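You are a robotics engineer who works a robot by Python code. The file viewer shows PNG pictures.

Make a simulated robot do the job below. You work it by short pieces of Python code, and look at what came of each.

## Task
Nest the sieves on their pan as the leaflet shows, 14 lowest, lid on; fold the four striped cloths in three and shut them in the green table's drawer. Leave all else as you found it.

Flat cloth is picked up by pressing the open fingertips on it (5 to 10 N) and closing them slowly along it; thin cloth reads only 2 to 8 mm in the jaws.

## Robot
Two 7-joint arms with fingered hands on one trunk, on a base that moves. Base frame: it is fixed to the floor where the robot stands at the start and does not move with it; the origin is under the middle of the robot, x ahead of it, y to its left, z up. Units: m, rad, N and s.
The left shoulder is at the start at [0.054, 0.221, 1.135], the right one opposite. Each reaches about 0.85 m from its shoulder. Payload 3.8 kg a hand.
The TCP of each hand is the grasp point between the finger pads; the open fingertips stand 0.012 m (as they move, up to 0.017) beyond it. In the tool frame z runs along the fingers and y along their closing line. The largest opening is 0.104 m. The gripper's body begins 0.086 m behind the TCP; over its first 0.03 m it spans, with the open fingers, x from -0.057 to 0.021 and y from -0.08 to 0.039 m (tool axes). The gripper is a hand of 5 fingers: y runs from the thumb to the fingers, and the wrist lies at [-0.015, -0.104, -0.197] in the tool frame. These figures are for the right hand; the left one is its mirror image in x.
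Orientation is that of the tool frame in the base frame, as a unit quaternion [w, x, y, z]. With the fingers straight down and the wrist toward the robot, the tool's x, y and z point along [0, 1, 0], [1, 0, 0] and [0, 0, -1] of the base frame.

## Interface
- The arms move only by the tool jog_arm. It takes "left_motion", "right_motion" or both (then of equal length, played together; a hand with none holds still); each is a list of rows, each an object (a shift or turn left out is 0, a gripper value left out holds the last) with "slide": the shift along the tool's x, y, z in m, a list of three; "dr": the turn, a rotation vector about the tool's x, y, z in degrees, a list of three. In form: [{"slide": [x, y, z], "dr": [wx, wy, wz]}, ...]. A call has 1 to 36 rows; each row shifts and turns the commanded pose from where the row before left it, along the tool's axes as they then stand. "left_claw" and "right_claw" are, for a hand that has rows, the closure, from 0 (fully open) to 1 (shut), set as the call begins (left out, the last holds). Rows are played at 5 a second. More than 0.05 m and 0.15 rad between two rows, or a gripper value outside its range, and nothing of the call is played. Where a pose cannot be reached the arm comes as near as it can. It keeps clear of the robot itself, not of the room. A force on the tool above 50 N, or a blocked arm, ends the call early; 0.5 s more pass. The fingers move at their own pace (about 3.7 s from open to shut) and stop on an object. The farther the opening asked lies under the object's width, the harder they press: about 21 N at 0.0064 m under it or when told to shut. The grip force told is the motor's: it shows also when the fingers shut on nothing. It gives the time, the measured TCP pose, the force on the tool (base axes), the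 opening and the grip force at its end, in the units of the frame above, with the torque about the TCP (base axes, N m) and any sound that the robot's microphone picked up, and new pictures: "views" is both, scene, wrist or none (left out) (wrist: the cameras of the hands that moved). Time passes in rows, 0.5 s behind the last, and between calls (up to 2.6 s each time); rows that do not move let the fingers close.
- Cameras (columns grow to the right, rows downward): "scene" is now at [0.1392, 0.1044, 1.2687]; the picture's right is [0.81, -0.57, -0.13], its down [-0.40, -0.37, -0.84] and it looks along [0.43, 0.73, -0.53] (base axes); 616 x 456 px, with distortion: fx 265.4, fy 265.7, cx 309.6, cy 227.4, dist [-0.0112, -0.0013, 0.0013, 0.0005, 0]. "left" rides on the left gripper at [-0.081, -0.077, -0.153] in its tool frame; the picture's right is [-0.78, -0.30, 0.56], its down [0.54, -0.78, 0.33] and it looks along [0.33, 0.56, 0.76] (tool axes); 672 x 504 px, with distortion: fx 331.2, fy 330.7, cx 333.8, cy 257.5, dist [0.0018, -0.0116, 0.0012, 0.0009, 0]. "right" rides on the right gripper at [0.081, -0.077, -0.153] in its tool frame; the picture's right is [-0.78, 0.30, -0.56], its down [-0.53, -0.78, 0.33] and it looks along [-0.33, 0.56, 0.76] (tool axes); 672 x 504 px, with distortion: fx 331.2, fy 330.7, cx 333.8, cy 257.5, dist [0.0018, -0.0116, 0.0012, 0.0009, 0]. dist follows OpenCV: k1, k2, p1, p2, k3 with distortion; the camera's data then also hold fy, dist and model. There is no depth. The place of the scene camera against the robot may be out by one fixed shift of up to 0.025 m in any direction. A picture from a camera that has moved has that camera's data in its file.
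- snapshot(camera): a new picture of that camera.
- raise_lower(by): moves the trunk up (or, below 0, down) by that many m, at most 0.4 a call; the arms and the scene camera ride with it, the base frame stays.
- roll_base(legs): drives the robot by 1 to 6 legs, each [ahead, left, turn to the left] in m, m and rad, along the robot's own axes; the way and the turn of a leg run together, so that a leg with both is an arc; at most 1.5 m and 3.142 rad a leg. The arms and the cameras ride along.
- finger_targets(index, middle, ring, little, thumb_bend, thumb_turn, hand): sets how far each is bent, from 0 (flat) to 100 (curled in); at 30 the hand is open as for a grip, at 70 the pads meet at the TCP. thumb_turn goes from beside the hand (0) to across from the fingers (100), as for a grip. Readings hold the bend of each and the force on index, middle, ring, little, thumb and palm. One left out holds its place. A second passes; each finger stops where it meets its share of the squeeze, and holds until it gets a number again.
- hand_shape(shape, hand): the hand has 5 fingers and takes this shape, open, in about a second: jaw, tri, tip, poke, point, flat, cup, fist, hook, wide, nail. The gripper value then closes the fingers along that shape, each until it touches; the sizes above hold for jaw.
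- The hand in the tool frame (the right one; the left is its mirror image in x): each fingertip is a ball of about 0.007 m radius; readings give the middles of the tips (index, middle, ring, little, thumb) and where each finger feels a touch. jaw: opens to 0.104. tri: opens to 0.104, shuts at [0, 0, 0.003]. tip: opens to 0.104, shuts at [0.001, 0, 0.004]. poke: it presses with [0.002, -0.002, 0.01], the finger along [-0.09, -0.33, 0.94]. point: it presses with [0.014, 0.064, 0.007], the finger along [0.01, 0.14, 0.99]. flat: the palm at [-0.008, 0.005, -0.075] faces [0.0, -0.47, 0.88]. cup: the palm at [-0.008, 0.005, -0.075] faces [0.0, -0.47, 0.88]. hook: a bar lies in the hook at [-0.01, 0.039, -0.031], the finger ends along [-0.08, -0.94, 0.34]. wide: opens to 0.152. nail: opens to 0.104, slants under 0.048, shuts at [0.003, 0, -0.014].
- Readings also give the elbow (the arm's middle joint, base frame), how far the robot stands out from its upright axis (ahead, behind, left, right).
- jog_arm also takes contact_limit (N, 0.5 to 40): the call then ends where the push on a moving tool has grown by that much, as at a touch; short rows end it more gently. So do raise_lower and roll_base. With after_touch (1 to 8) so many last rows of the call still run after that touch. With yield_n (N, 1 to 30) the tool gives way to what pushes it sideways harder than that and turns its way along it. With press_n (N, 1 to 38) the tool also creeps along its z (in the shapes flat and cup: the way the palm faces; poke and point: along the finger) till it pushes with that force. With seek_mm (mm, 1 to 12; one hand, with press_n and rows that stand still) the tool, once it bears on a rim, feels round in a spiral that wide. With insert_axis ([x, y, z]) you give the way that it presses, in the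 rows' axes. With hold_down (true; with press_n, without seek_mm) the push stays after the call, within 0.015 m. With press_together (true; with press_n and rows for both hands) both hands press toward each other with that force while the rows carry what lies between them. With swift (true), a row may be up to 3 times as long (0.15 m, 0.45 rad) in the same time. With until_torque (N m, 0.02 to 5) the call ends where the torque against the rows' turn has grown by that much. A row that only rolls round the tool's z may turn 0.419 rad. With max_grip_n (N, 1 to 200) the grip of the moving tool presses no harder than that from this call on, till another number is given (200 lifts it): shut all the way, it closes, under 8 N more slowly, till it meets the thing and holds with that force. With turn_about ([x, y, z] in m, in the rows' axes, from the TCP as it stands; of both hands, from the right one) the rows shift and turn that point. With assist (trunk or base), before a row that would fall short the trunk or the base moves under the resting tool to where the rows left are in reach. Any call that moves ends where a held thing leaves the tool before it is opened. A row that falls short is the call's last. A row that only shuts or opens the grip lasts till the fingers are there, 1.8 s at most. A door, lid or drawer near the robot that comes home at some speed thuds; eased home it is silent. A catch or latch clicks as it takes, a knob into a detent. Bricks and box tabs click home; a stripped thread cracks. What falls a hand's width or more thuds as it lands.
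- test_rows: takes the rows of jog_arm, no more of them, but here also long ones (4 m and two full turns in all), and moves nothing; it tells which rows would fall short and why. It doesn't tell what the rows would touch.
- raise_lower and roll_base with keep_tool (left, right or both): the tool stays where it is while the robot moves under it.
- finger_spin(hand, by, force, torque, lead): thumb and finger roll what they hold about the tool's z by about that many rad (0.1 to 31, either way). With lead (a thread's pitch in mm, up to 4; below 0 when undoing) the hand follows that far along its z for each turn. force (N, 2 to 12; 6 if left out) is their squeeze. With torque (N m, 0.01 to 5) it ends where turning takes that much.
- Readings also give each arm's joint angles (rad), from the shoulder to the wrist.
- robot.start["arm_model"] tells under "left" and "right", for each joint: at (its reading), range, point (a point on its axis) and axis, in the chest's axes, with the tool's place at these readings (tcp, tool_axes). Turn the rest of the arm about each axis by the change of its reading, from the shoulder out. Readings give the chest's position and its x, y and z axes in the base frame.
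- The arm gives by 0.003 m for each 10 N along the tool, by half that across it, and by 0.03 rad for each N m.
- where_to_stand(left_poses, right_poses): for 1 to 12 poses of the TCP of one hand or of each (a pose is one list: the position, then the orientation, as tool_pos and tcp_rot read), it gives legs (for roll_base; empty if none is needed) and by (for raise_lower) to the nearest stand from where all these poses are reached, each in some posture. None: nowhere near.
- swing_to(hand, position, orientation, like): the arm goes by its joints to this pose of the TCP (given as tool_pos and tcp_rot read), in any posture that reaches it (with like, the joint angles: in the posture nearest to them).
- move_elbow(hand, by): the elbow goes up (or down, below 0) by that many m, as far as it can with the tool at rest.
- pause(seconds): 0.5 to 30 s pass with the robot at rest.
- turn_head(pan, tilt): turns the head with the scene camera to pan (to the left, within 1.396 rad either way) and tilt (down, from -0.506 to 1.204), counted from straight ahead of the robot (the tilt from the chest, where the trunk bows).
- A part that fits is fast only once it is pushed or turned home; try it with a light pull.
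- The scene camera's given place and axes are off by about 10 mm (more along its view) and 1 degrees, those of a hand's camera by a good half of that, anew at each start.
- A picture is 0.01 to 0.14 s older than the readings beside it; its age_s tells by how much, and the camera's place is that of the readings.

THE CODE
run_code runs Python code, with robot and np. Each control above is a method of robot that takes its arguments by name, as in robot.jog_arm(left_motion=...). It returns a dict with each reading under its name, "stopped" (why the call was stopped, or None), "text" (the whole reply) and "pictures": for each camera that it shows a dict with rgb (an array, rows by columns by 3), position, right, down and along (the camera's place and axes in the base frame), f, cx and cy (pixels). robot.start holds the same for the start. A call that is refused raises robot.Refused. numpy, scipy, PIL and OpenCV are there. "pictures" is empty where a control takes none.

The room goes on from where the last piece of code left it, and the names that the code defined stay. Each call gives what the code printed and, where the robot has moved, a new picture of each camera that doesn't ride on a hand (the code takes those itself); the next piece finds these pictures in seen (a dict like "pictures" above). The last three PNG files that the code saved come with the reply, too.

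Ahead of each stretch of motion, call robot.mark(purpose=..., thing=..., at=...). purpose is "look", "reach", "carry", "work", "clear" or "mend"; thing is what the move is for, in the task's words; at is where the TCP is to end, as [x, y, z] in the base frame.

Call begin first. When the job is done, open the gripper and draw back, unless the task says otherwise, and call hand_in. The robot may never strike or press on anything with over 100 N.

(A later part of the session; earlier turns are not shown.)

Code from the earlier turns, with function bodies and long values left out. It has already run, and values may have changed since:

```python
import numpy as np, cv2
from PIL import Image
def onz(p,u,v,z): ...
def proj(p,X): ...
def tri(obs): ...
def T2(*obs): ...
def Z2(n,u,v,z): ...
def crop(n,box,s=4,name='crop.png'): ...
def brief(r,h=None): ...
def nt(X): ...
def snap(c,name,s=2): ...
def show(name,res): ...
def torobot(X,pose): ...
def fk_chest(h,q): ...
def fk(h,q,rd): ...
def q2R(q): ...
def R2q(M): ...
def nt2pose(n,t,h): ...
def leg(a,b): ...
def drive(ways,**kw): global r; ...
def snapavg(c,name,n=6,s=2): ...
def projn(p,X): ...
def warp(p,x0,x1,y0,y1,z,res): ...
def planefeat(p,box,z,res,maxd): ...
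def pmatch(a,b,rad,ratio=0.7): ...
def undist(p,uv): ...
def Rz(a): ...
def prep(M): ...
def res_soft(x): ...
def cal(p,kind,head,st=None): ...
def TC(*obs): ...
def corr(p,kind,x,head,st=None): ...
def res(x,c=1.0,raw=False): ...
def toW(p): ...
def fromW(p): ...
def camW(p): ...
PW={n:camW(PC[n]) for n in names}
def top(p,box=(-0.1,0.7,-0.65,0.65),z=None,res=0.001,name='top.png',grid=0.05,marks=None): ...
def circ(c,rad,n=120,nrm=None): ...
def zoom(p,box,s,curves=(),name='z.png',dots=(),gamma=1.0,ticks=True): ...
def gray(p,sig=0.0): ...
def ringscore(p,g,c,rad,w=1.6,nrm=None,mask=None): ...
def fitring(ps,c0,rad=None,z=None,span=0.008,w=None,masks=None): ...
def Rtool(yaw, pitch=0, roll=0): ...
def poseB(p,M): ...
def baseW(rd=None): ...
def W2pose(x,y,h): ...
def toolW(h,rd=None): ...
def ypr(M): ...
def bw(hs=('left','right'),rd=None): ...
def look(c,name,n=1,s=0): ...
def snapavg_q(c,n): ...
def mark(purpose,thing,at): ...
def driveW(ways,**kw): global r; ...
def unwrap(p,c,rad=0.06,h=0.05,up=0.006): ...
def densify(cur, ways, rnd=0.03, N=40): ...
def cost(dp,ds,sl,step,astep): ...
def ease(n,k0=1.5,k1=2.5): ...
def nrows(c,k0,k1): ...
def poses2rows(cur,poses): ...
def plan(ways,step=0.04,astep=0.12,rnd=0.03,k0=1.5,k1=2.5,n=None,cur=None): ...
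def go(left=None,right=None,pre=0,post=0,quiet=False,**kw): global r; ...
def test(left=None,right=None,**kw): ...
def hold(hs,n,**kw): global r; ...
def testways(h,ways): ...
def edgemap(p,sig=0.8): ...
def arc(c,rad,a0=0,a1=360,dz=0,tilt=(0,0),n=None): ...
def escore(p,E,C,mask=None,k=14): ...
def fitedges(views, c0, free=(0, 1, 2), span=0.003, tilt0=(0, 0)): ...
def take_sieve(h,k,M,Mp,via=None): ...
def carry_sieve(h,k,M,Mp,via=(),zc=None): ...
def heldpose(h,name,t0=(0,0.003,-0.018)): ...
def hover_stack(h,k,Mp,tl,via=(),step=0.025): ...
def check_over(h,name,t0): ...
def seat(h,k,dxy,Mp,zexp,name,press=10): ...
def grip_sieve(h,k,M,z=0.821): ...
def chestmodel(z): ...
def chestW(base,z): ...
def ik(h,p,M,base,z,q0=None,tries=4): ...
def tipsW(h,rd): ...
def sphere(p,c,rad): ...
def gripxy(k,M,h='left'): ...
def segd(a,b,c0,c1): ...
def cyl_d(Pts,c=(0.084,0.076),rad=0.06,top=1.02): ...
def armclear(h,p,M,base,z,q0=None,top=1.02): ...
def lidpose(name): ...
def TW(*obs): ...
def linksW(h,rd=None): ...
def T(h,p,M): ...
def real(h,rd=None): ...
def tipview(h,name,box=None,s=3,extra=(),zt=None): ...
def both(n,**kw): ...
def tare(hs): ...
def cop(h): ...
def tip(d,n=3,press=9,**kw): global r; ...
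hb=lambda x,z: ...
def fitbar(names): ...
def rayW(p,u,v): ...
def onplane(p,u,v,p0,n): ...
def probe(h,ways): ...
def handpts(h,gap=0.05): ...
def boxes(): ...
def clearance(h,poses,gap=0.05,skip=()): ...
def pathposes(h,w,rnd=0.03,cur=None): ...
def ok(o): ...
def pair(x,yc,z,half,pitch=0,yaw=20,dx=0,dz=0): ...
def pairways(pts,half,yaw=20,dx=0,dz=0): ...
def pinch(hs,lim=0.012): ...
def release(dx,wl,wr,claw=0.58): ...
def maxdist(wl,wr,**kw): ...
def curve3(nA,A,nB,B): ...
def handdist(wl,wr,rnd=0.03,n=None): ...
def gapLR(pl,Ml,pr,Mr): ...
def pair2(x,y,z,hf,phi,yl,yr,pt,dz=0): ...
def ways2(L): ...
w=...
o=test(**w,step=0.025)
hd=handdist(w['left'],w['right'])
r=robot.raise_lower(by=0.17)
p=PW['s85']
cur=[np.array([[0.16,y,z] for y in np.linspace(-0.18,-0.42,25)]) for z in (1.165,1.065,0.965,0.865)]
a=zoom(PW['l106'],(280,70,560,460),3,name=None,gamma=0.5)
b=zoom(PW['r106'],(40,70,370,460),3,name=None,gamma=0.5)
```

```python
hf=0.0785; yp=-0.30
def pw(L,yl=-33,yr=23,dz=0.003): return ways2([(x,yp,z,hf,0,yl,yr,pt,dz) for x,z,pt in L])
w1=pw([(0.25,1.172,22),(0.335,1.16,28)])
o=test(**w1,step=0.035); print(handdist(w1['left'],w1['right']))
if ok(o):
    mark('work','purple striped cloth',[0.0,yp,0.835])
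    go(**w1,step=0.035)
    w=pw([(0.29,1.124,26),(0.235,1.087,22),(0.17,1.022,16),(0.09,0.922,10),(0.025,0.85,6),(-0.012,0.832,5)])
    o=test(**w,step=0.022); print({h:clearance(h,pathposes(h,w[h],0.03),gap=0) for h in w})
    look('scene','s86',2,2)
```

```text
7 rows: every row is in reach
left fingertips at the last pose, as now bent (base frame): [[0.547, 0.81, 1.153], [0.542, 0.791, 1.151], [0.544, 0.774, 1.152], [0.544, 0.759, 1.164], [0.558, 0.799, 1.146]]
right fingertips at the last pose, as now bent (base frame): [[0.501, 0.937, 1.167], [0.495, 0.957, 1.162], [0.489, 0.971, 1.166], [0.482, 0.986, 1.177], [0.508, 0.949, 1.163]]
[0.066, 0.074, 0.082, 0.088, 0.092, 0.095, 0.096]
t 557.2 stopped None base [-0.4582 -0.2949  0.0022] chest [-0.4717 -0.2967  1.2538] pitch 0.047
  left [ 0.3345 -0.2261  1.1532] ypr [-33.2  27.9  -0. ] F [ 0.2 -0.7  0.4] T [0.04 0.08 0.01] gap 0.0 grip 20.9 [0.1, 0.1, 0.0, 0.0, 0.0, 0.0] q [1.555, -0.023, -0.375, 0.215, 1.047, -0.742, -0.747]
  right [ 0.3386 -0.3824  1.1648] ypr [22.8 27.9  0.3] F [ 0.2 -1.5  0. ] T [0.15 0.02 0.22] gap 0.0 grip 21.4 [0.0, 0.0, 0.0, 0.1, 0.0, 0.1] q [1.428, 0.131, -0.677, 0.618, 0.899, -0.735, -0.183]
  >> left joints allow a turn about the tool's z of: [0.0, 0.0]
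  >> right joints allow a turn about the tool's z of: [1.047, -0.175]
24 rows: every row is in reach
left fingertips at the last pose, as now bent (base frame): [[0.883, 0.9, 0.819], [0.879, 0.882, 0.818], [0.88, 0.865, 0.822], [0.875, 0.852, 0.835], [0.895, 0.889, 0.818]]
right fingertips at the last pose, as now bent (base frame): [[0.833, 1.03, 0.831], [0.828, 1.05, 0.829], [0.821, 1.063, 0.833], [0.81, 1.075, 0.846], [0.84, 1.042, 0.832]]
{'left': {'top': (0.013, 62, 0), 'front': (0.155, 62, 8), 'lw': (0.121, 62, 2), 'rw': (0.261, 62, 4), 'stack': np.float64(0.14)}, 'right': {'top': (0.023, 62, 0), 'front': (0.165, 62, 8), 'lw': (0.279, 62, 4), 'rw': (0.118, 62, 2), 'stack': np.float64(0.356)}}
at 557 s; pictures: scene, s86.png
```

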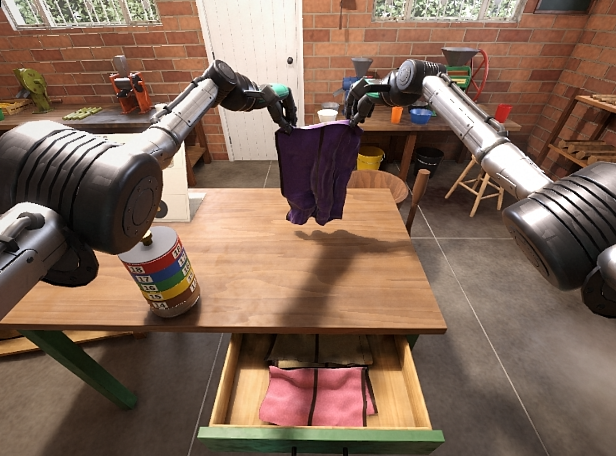

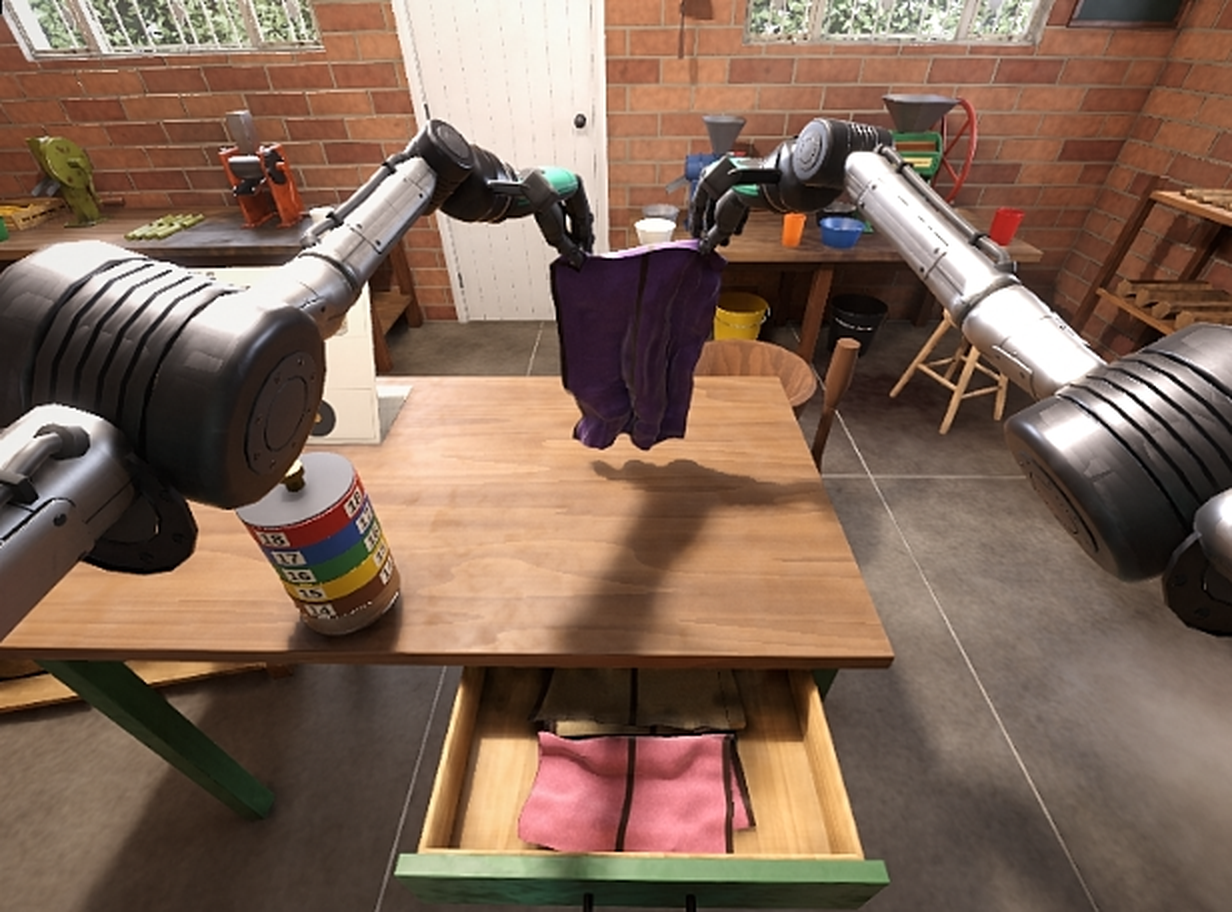

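```python
d=(real('left')+real('right'))/2-np.array([0.1522,-0.2995,1.1658])
q=dict(PW['s85']); q['position']=np.array(q['position'])+d; PW['s85s']=q
for a,b in [((343,269),(342,218.5)),((320,270),(321,224.5)),((292,267),(299,224))]: print(TW(('s85s',*a),('s86',*b)))
if ok(o):
    go(**w,step=0.022,post=2)
    look('scene','s87',3,2); look('left','l107',2); look('right','r107',2)
    Image.fromarray(np.hstack([PW['l107']['rgb'],PW['r107']['rgb']])).save('z1.png')
    top(PW['s87'],(-0.05,0.42,-0.5,-0.1),z=0.806,res=0.0006,name='z2.png')
```

```text
(array([ 0.2261, -0.3538,  0.9519]), [0.006, 0.006])
(array([ 0.2771, -0.3034,  0.8904]), [0.0026, 0.0026])
(array([ 0.2992, -0.2349,  0.8751]), [0.0044, 0.0044])
t 565.3 stopped None base [-0.458  -0.2948  0.0022] chest [-0.4717 -0.2966  1.2537] pitch 0.047
  left [-0.0127 -0.2247  0.8235] ypr [-32.9   5.1   0.2] F [ 0.4 -2.1  0.7] T [0.04 0.06 0.  ] gap 0.0 grip 20.9 [0.1, 0.0, 0.1, 0.1, 0.1, 0.0] q [0.234, 0.545, -0.665, 1.892, 0.414, -0.953, 0.188]
  right [-0.0058 -0.3838  0.8333] ypr [22.8  5.1  0. ] F [-0.4  1.6 -0.4] T [ 0.03 -0.08 -0.01] gap 0.0 grip 20.8 [0.0, 0.0, 0.0, 0.0, 0.1, 0.1] q [0.394, 0.707, -0.878, 1.939, 0.309, -0.962, 0.621]
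  >> left_mean force: [-0.94, 1.7, 0.75]
  >> right_mean force: [0.66, -1.25, -0.22]
  >> left joints allow a turn about the tool's z of: [3.316, -1.745]
  >> right joints allow a turn about the tool's z of: [1.92, -3.491]
at 565 s; pictures: scene, s87.png, z1.png, z2.png
```

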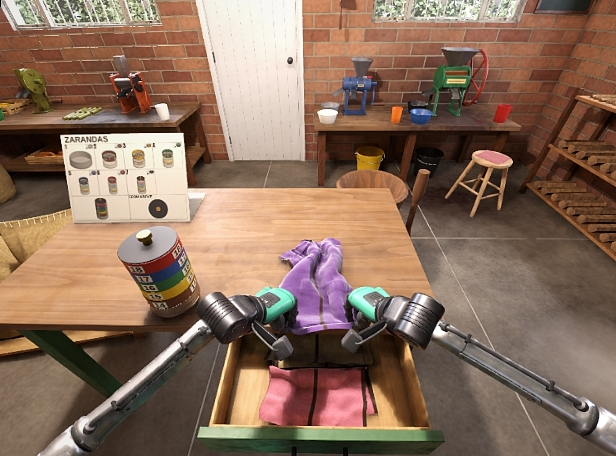

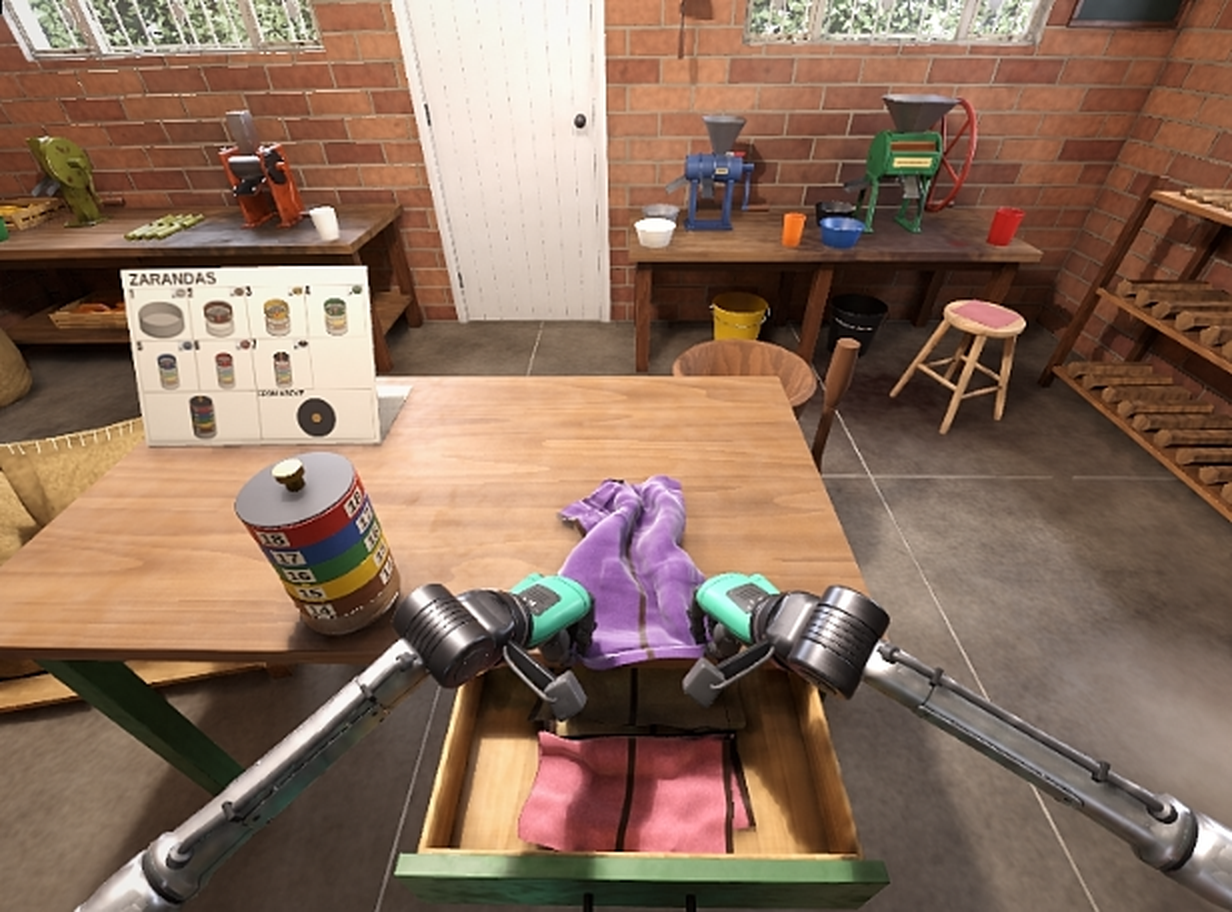

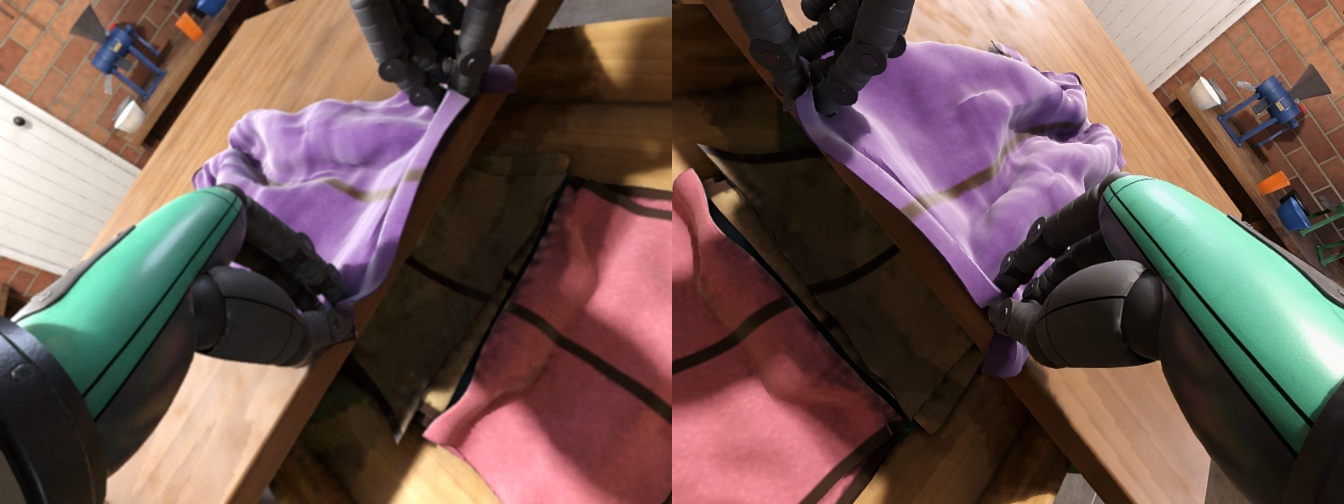

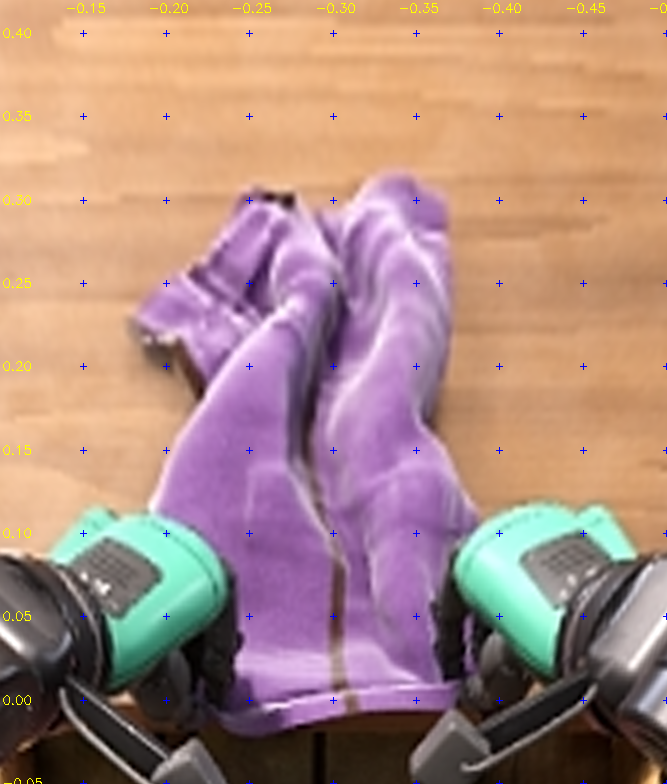

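```python
look('scene','s88',8)
zoom(PW['s88'],(265,225,375,345),9,name='z1.png',gamma=0.9)
a=zoom(PW['l107'],(180,70,480,320),4,name=None,gamma=0.9); b=zoom(PW['r107'],(170,20,470,270),4,name=None,gamma=0.9)
Image.fromarray(a).save('z2.png'); Image.fromarray(b).save('z3.png')
```

```text
at 565 s; pictures: z1.png, z2.png, z3.png
```

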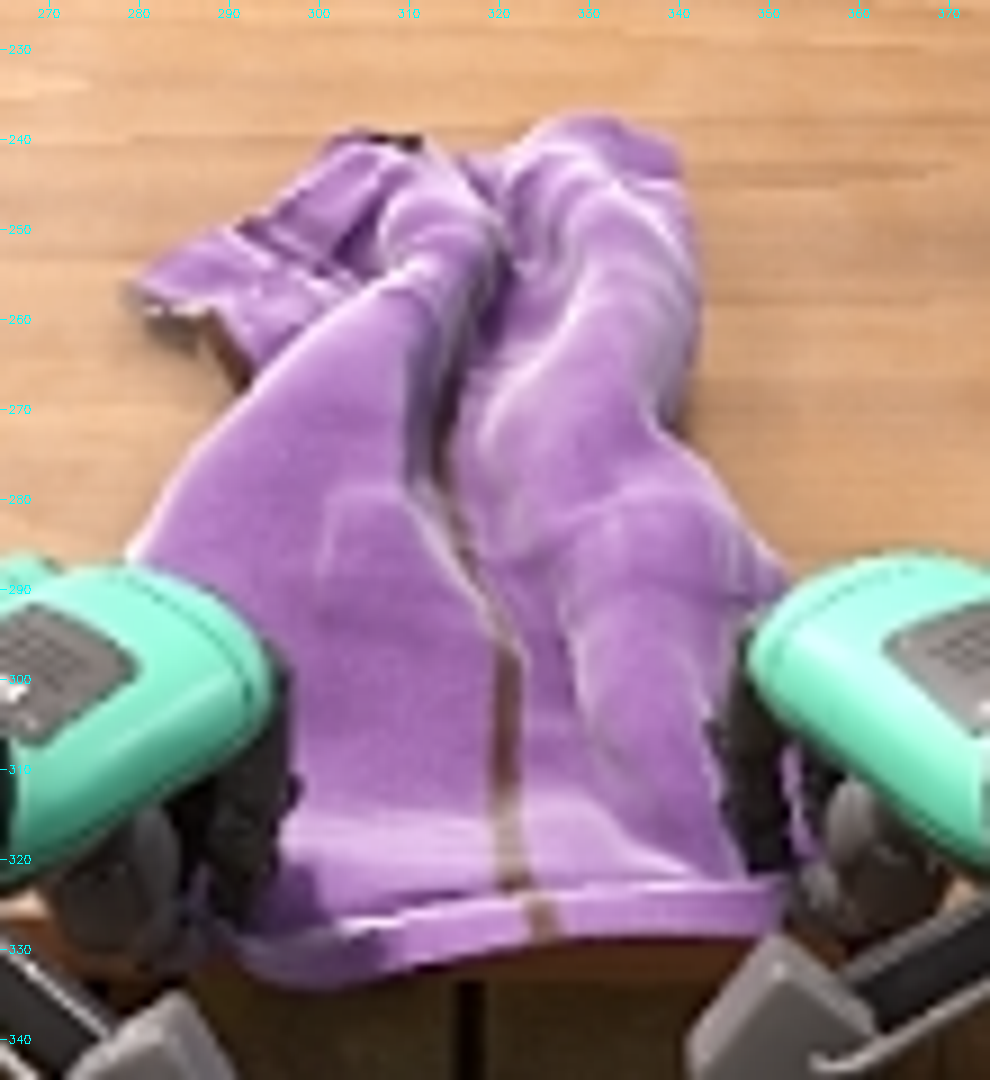

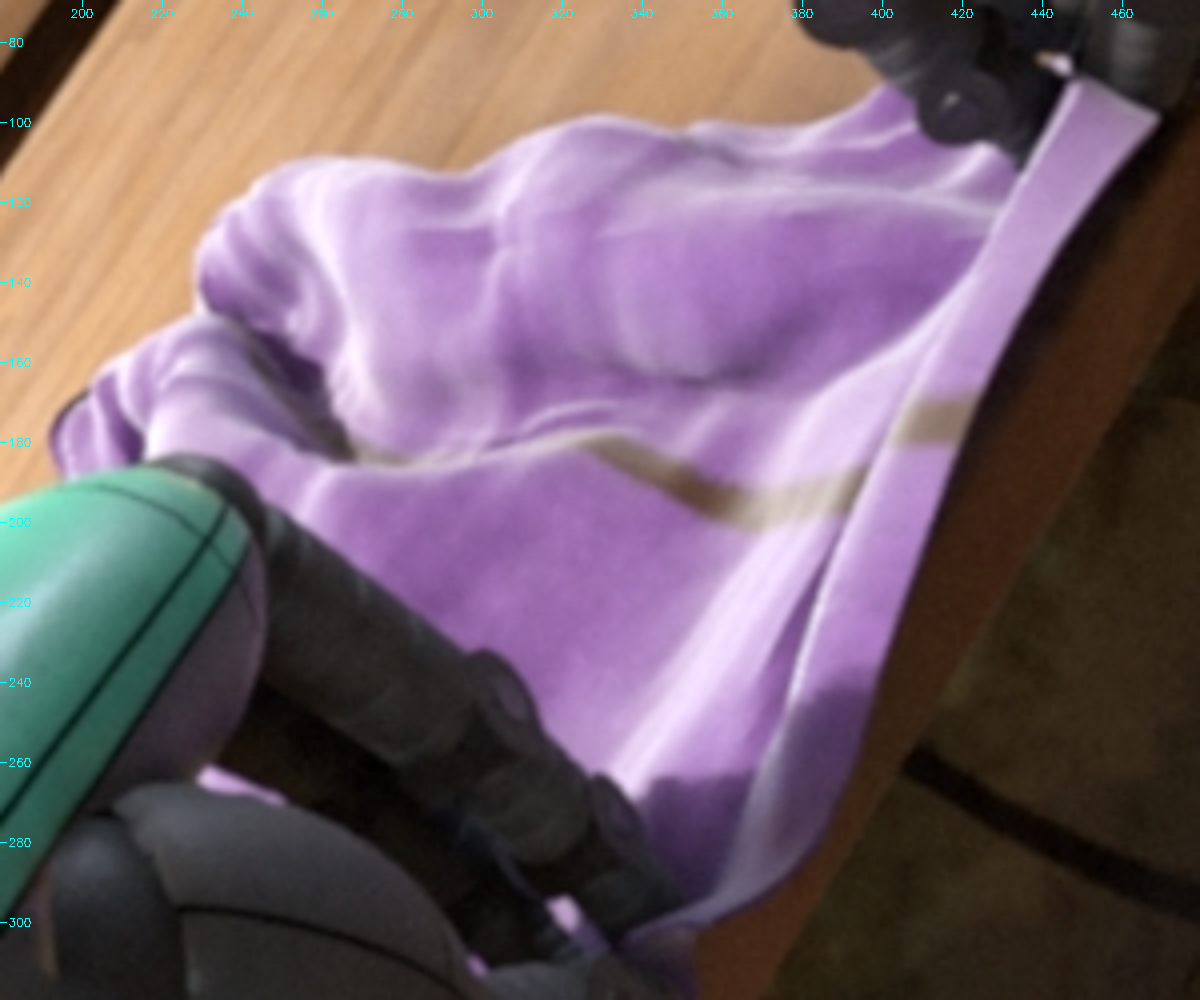

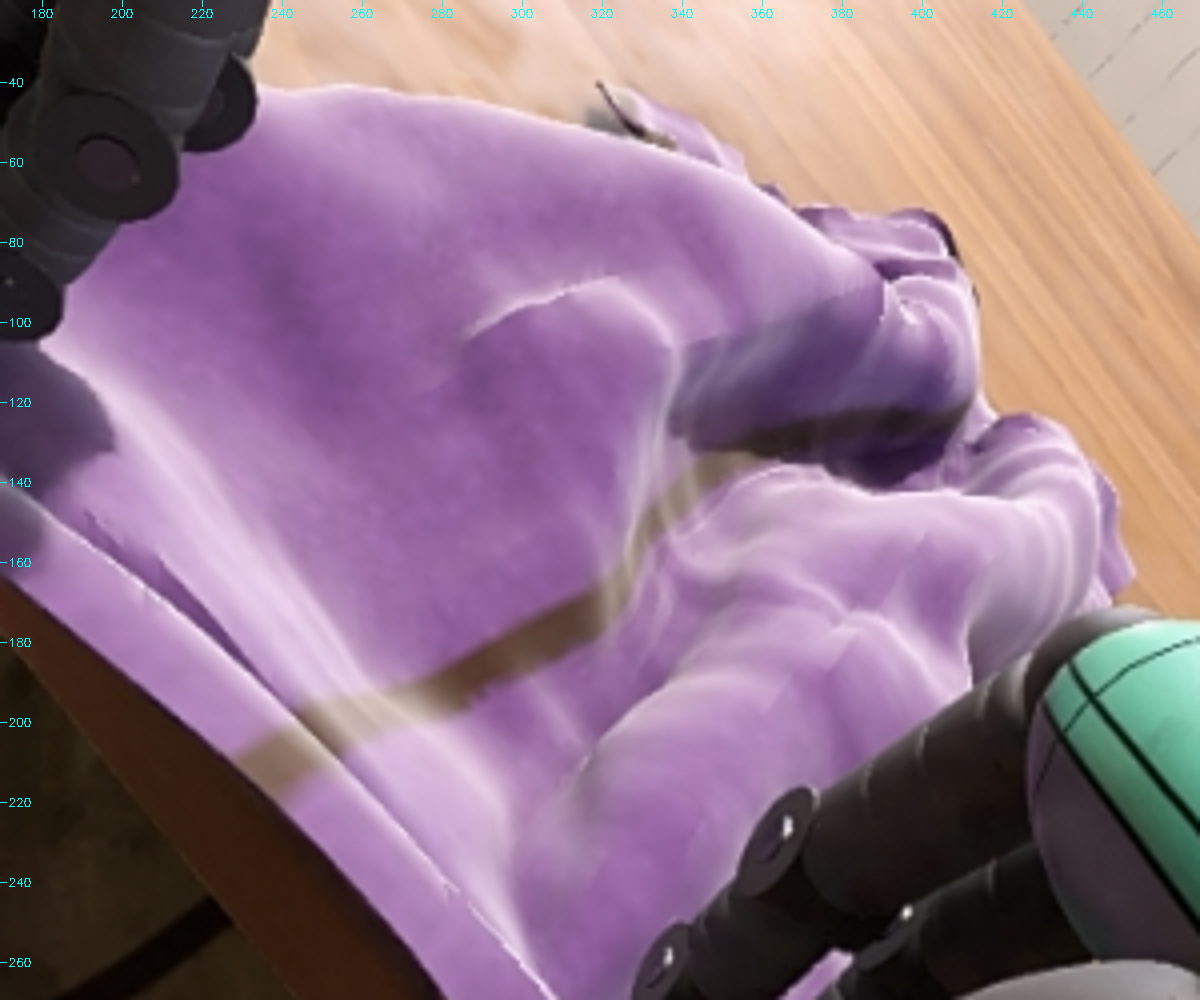

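```python
print(armclear('left',[0.225,-0.205,0.812],Rtool(-5,0),baseW(),1.09,r['left_joint angles'],top=1.05))
print(ik('right',[0.285,-0.355,0.812],Rtool(20,0),baseW(),1.09,r['right_joint angles']))
mark('clear','purple striped cloth',[0.0,-0.30,0.88])
w=ways2([(-0.008,yp,0.832,0.077,0,-33,23,5,0.002)])
go(**w,n=2,post=3,left_claw=0.64,right_claw=0.64,quiet=True)
wl=[T('left',[-0.008,-0.222,0.875],Rtool(-30,6)),T('left',[0.08,-0.205,0.98],Rtool(-20,8)),T('left',[0.19,-0.195,1.045],Rtool(-12,8))]
wr=[T('right',[-0.008,-0.378,0.878],Rtool(23,6)),T('right',[0.10,-0.385,0.98],Rtool(23,8)),T('right',[0.22,-0.385,1.045],Rtool(23,8))]
o=test(left=wl,right=wr,step=0.04); hd=handdist(wl,wr); print(hd)
if ok(o) and min(hd)>0.02:
    mark('mend','purple striped cloth',[0.21,-0.29,0.885])
    go(left=wl,right=wr,step=0.04,k0=2.5)
    look('scene','s89',4); look('left','l108',2); look('right','r108',2)
    zoom(PW['s89'],(265,225,375,345),9,name='z1.png',gamma=0.9)
    Image.fromarray(np.hstack([PW['l108']['rgb'],PW['r108']['rgb']])).save('z2.png')
```

```text
{'err': 0.0, 'q': array([ 0.98,  0.04, -0.38,  1.33,  0.13, -1.41,  0.28]), 'elbow': array([-0.165, -0.072,  0.89 ]), 'fore': np.float64(0.128), 'wrist': np.float64(0.152), 'cam': np.float64(0.275)}
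(0.0, array([ 1.34,  0.11, -0.74,  0.82,  0.65, -1.1 ,  0.1 ]), array([-0.112, -0.526,  0.975]))
10 rows: every row is in reach
left fingertips at the last pose, as now bent (base frame): [[0.673, 0.817, 1.039], [0.674, 0.8, 1.039], [0.676, 0.783, 1.043], [0.676, 0.769, 1.055], [0.726, 0.814, 1.033]]
right fingertips at the last pose, as now bent (base frame): [[0.6, 0.964, 1.044], [0.589, 0.977, 1.045], [0.579, 0.99, 1.049], [0.569, 1.002, 1.061], [0.637, 1.001, 1.038]]
[0.047, 0.048, 0.049, 0.051, 0.053, 0.054, 0.052, 0.05, 0.049, 0.049]
t 569.1 stopped None base [-0.458  -0.2948  0.0022] chest [-0.4717 -0.2966  1.2542] pitch 0.047
  left [ 0.1902 -0.1985  1.0393] ypr [-12.5   8.1  -0.2] F [ 0.4 -0.3  0.4] T [0.04 0.08 0.01] gap 0.0371 grip 0.0 [0.0, 0.0, 0.1, 0.0, 0.0, 0.0] q [0.908, 0.264, -0.546, 1.442, 0.421, -1.311, 0.304]
  right [ 0.2241 -0.3862  1.0448] ypr [23.4  7.8 -0.3] F [-0.4 -0.4  0. ] T [ 0.05 -0.07  0.  ] gap 0.0377 grip 0.1 [0.0, 0.1, 0.0, 0.1, 0.1, 0.1] q [1.122, 0.34, -0.764, 1.199, 0.759, -1.129, 0.141]
  >> left joints allow a turn about the tool's z of: [1.396, -1.745]
  >> right joints allow a turn about the tool's z of: [1.571, -0.873]
at 569 s; pictures: scene, z1.png, z2.png
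```

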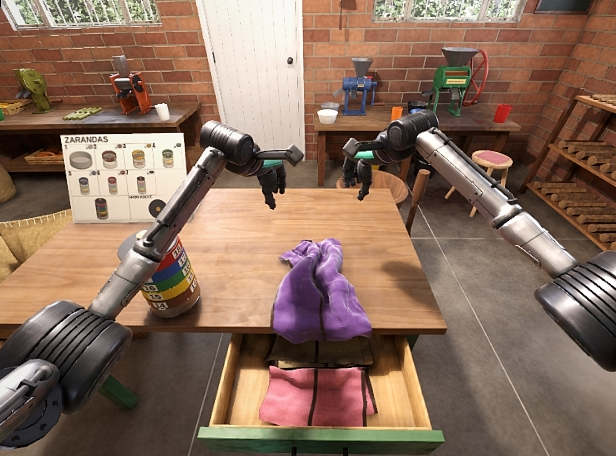

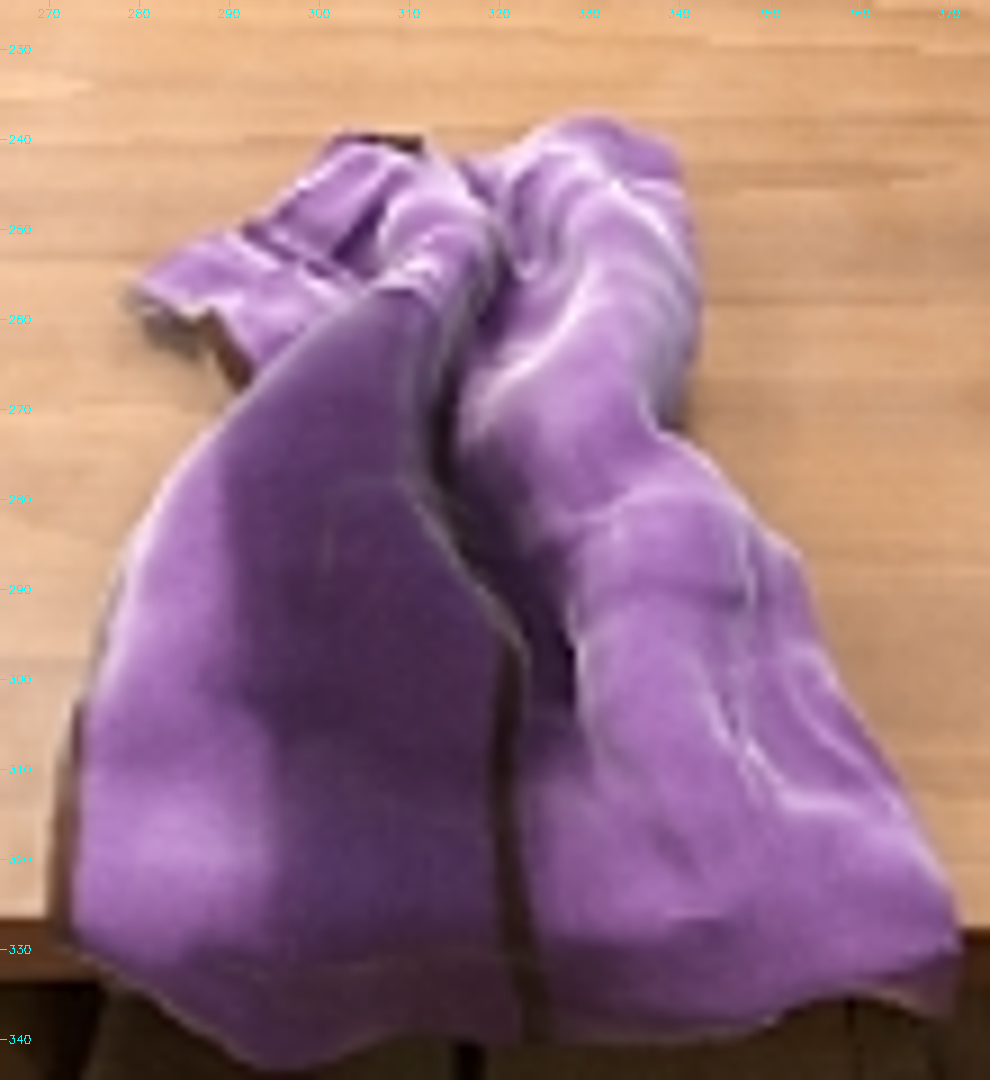

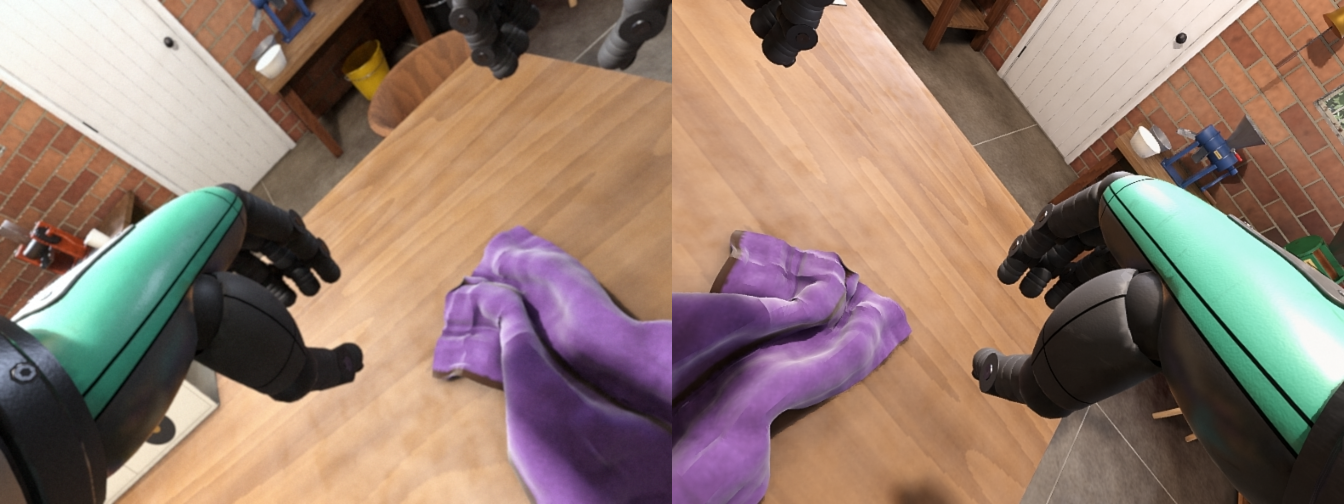

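```python
print('B',TW(('l108',433,377),('r108',60,231),('s89',279.5,256)))
print('D',TW(('l108',523,226),('r108',239,331),('s89',340,243)))
r=robot.raise_lower(by=-0.155); bw(['left','right'])
look('scene','s90',3)
a=tipview('left','l109',box=(230,120,560,420),s=3); b=tipview('right','r109',box=(110,120,440,420),s=3)
Image.fromarray(np.hstack([a,b])).save('z1.png')
print(real('left'),real('right'))
```

```text
B (array([ 0.2126, -0.181 ,  0.8228]), [0.0049, 0.0027, 0.0027])
D (array([ 0.2976, -0.3687,  0.7987]), [0.0009, 0.0022, 0.0013])
t 571.6 stopped None base [-0.4582 -0.2949  0.0022] chest [-0.4245 -0.2964  1.0935] pitch 0.215
  left [ 0.1886 -0.1978  0.8868] ypr [-12.5   8.3  -0.4] F [ 0.5 -0.2  0.4] T [0.04 0.09 0.01] gap 0.0371 grip 0.1 [0.0, 0.0, 0.0, 0.1, 0.0, 0.0] q [0.929, 0.222, -0.419, 1.688, 0.323, -1.471, 0.271]
  right [ 0.2238 -0.3857  0.8923] ypr [23.2  7.8 -0.4] F [-0.3 -0.6  0.1] T [ 0.07 -0.03  0.03] gap 0.0377 grip 0.0 [0.0, 0.0, 0.1, 0.1, 0.0, 0.0] q [1.101, 0.311, -0.539, 1.48, 0.592, -1.33, 0.14]
[ 0.1884 -0.1946  0.8927] [ 0.2188 -0.3819  0.8928]
at 572 s; pictures: scene, z1.png
```

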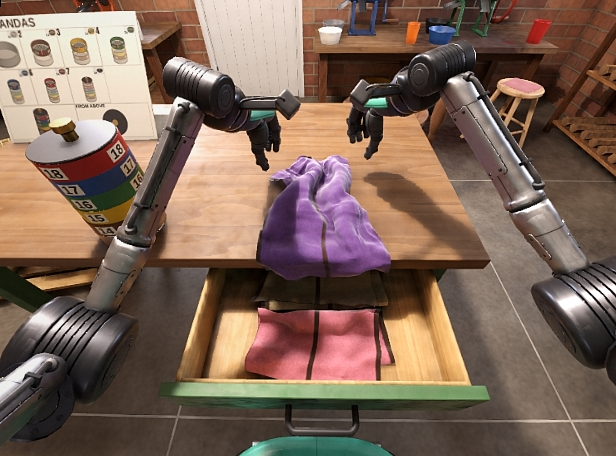

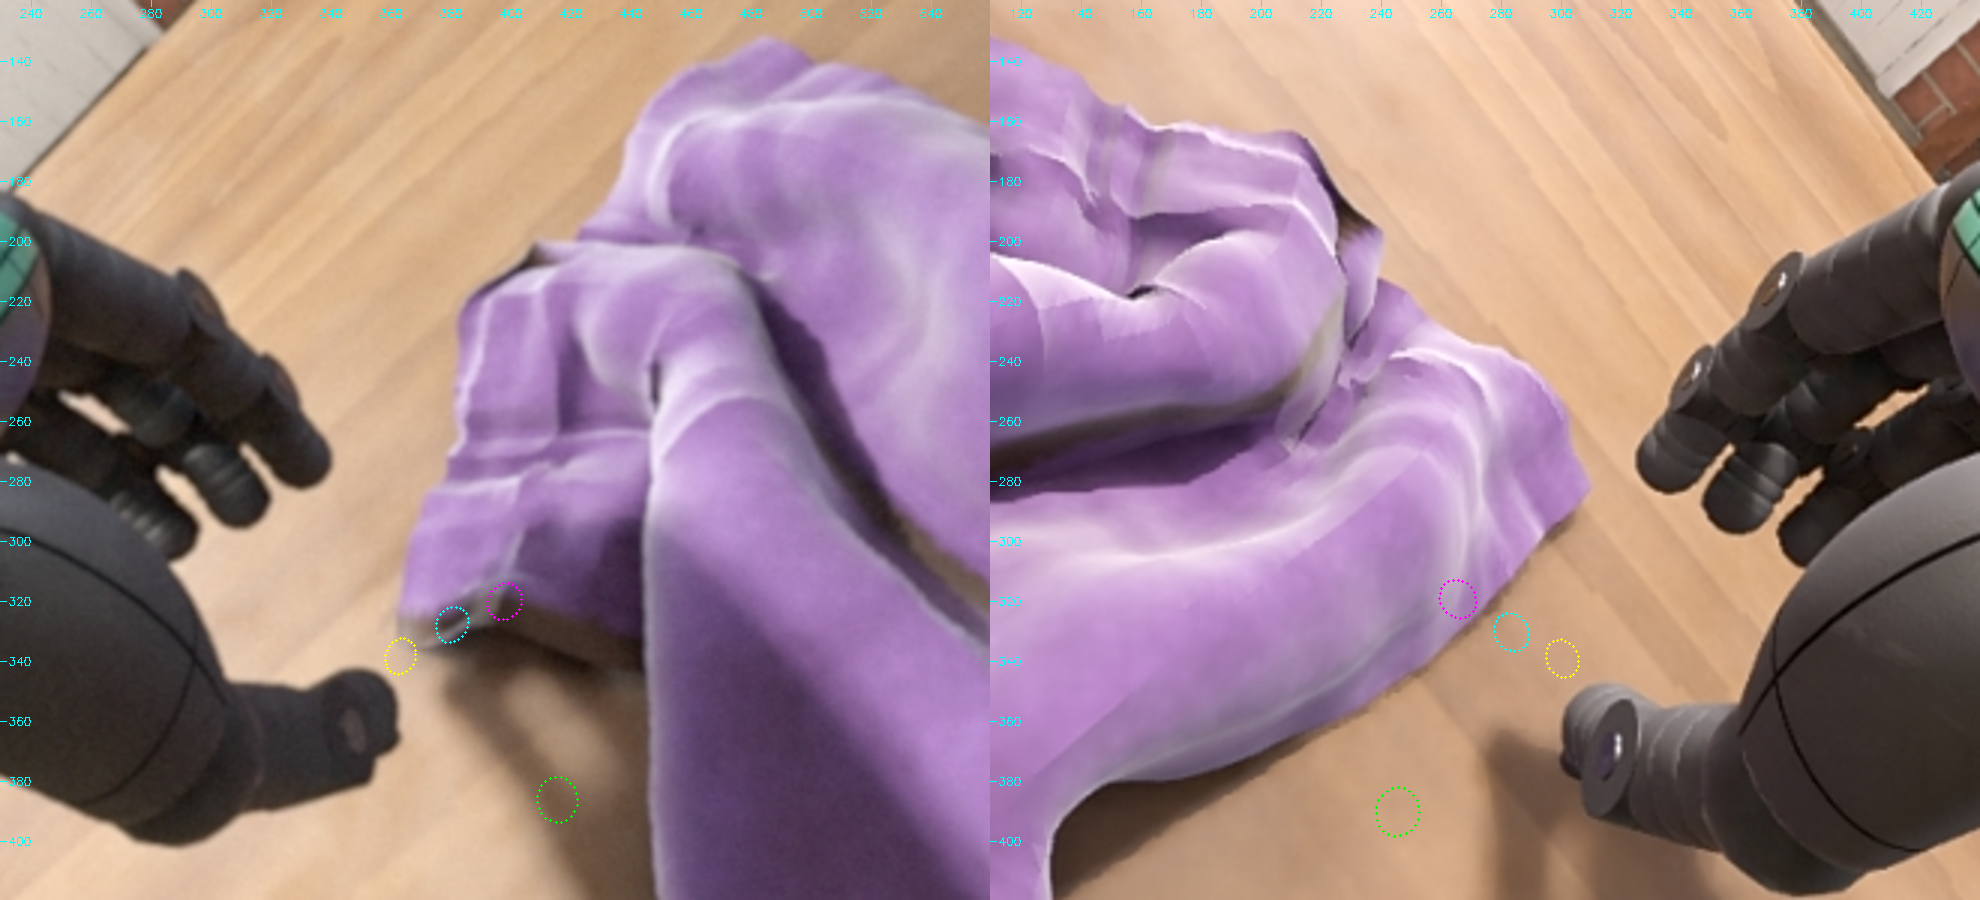

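```python
print('D',TW(('r108',239,331),('r109',309,282),('l109',486,132)))
print('B',TW(('l108',433,375),('l109',363,335)))
a=top(PW['r109'],(0.17,0.35,-0.42,-0.15),z=0.808,res=0.0003,name=None,grid=0.02)
b=top(PW['l109'],(0.17,0.35,-0.42,-0.15),z=0.812,res=0.0003,name=None,grid=0.02)
Image.fromarray(np.vstack([a,b])).save('z1.png')
a=zoom(PW['l108'],(420,210,560,400),6,name=None,gamma=0.9); b=zoom(PW['r108'],(40,210,260,400),6,name=None,gamma=0.9)
Image.fromarray(np.hstack([a,b])).save('z2.png')
zoom(PW['r109'],(0,60,330,330),3,name='z3.png',gamma=0.9);
```

```text
D (array([ 0.2906, -0.3664,  0.8131]), [0.0007, 0.0009, 0.0005])
B (array([ 0.2248, -0.1729,  0.8001]), [0.0001, 0.0001])
at 572 s; pictures: z1.png, z3.png
```

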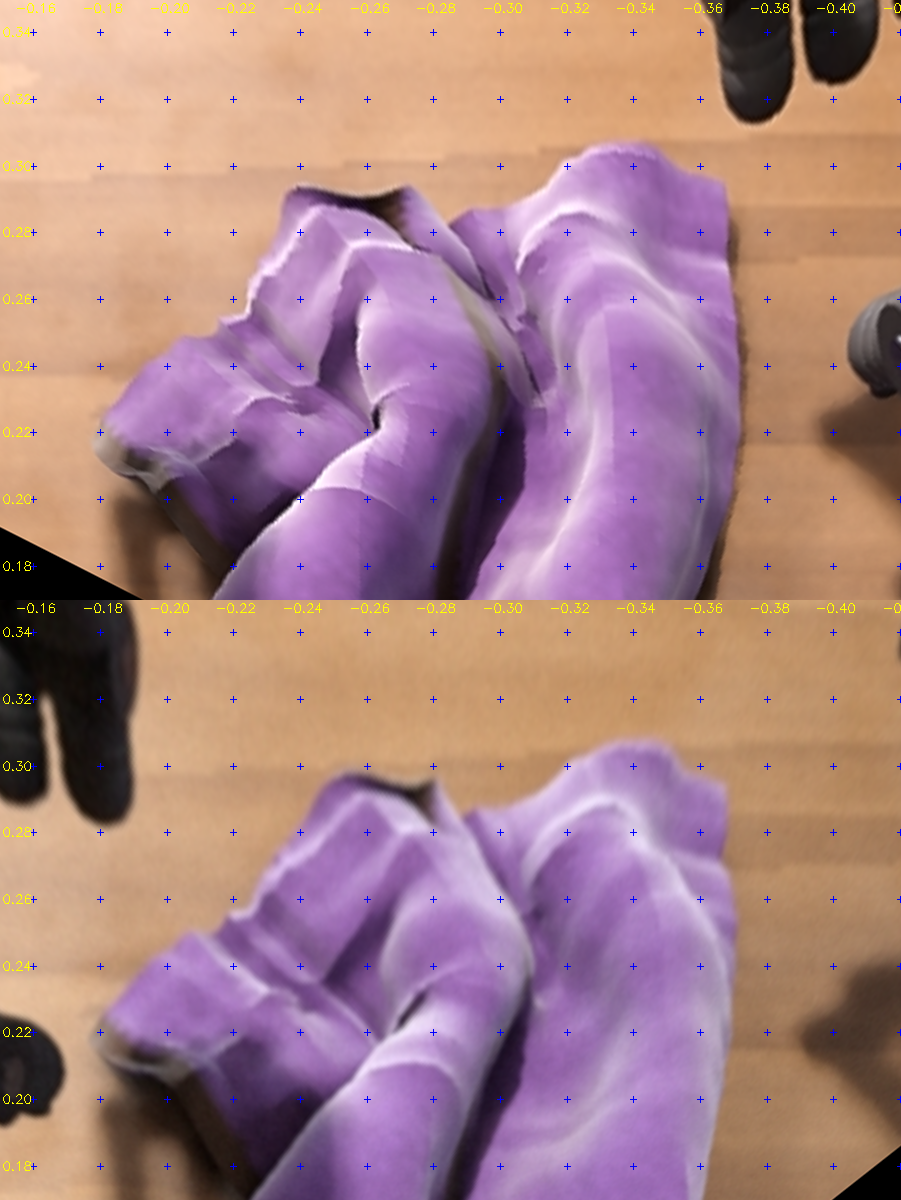

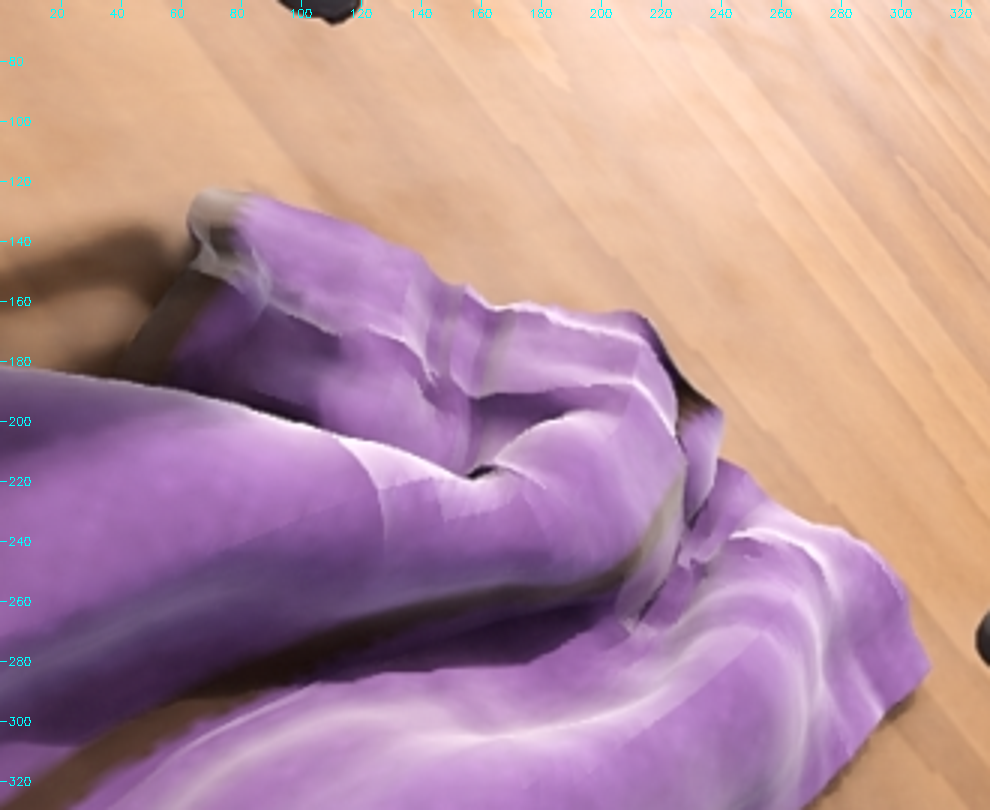

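```python
Ml,Mr=Rtool(-17,0),Rtool(44,0)
pl,pr=np.array([0.221,-0.212,0.821]),np.array([0.276,-0.344,0.823])
print(gapLR(pl,Ml,pr,Mr))
up=np.array([0,0,0.035])
wl=[T('left',pl+up,Ml),T('left',pl,Ml)]; wr=[T('right',pr+up,Mr),T('right',pr,Mr)]
o=test(left=wl,right=[wr[0],T('right',pr-[0,0,0.012],Mr)],step=0.025); print(handdist(wl,wr))
print(ik('right',pr-[0,0,0.01],Mr,baseW(),1.0935,r['right_joint angles']))
```

```text
0.033
7 rows: every row is in reach
left fingertips at the last pose, as now bent (base frame): [[0.64, 0.827, 0.808], [0.639, 0.81, 0.808], [0.638, 0.793, 0.812], [0.636, 0.779, 0.824], [0.692, 0.82, 0.809]]
right fingertips at the last pose, as now bent (base frame): [[0.563, 0.905, 0.804], [0.549, 0.913, 0.804], [0.535, 0.921, 0.808], [0.52, 0.928, 0.82], [0.585, 0.953, 0.805]]
[0.045, 0.038, 0.034, 0.039, 0.037, 0.036]
(0.0, array([ 1.41,  0.06, -0.67,  0.61,  0.94, -1.1 , -0.51]), array([-0.106, -0.513,  0.999]))
at 572 s; pictures: scene
```

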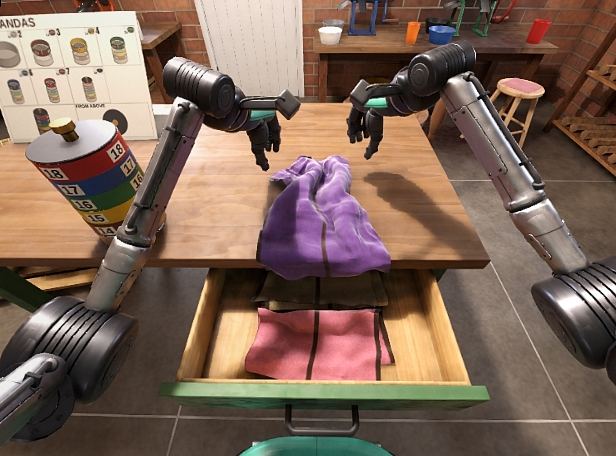

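```python
mark('reach','purple striped cloth',[0.248,-0.278,0.815])
go(left=wl,right=wr,step=0.025,rnd=0.02)
a=tipview('left','l110',box=(250,190,500,440),s=3); b=tipview('right','r110',box=(170,190,420,440),s=3)
Image.fromarray(np.hstack([a,b])).save('z1.png')
print(real('left'),real('right'))
```

```text
t 573.5 stopped None base [-0.458  -0.2948  0.0022] chest [-0.4233 -0.2966  1.0931] pitch 0.216
  left [ 0.2214 -0.2144  0.8124] ypr [-16.4  -0.3   0.2] F [ 0.4 -0.3  0.7] T [0.06 0.08 0.02] gap 0.0371 grip 0.0 [0.0, 0.0, 0.0, 0.1, 0.1, 0.0] q [1.059, 0.216, -0.586, 1.326, 0.459, -1.326, 0.23]
  right [ 0.2826 -0.3456  0.8201] ypr [44.2  0.2  0.1] F [-0.2  0.1  0.1] T [-0.01 -0.04 -0.01] gap 0.0377 grip 0.1 [0.1, 0.1, 0.1, 0.0, 0.0, 0.1] q [1.417, 0.024, -0.571, 0.576, 0.86, -1.124, -0.539]
  >> left joints allow a turn about the tool's z of: [1.222, -1.571]
  >> right joints allow a turn about the tool's z of: [1.396, 0.0]
[ 0.2222 -0.2115  0.8184] [ 0.2767 -0.3438  0.8211]
at 574 s; pictures: scene, z1.png
```

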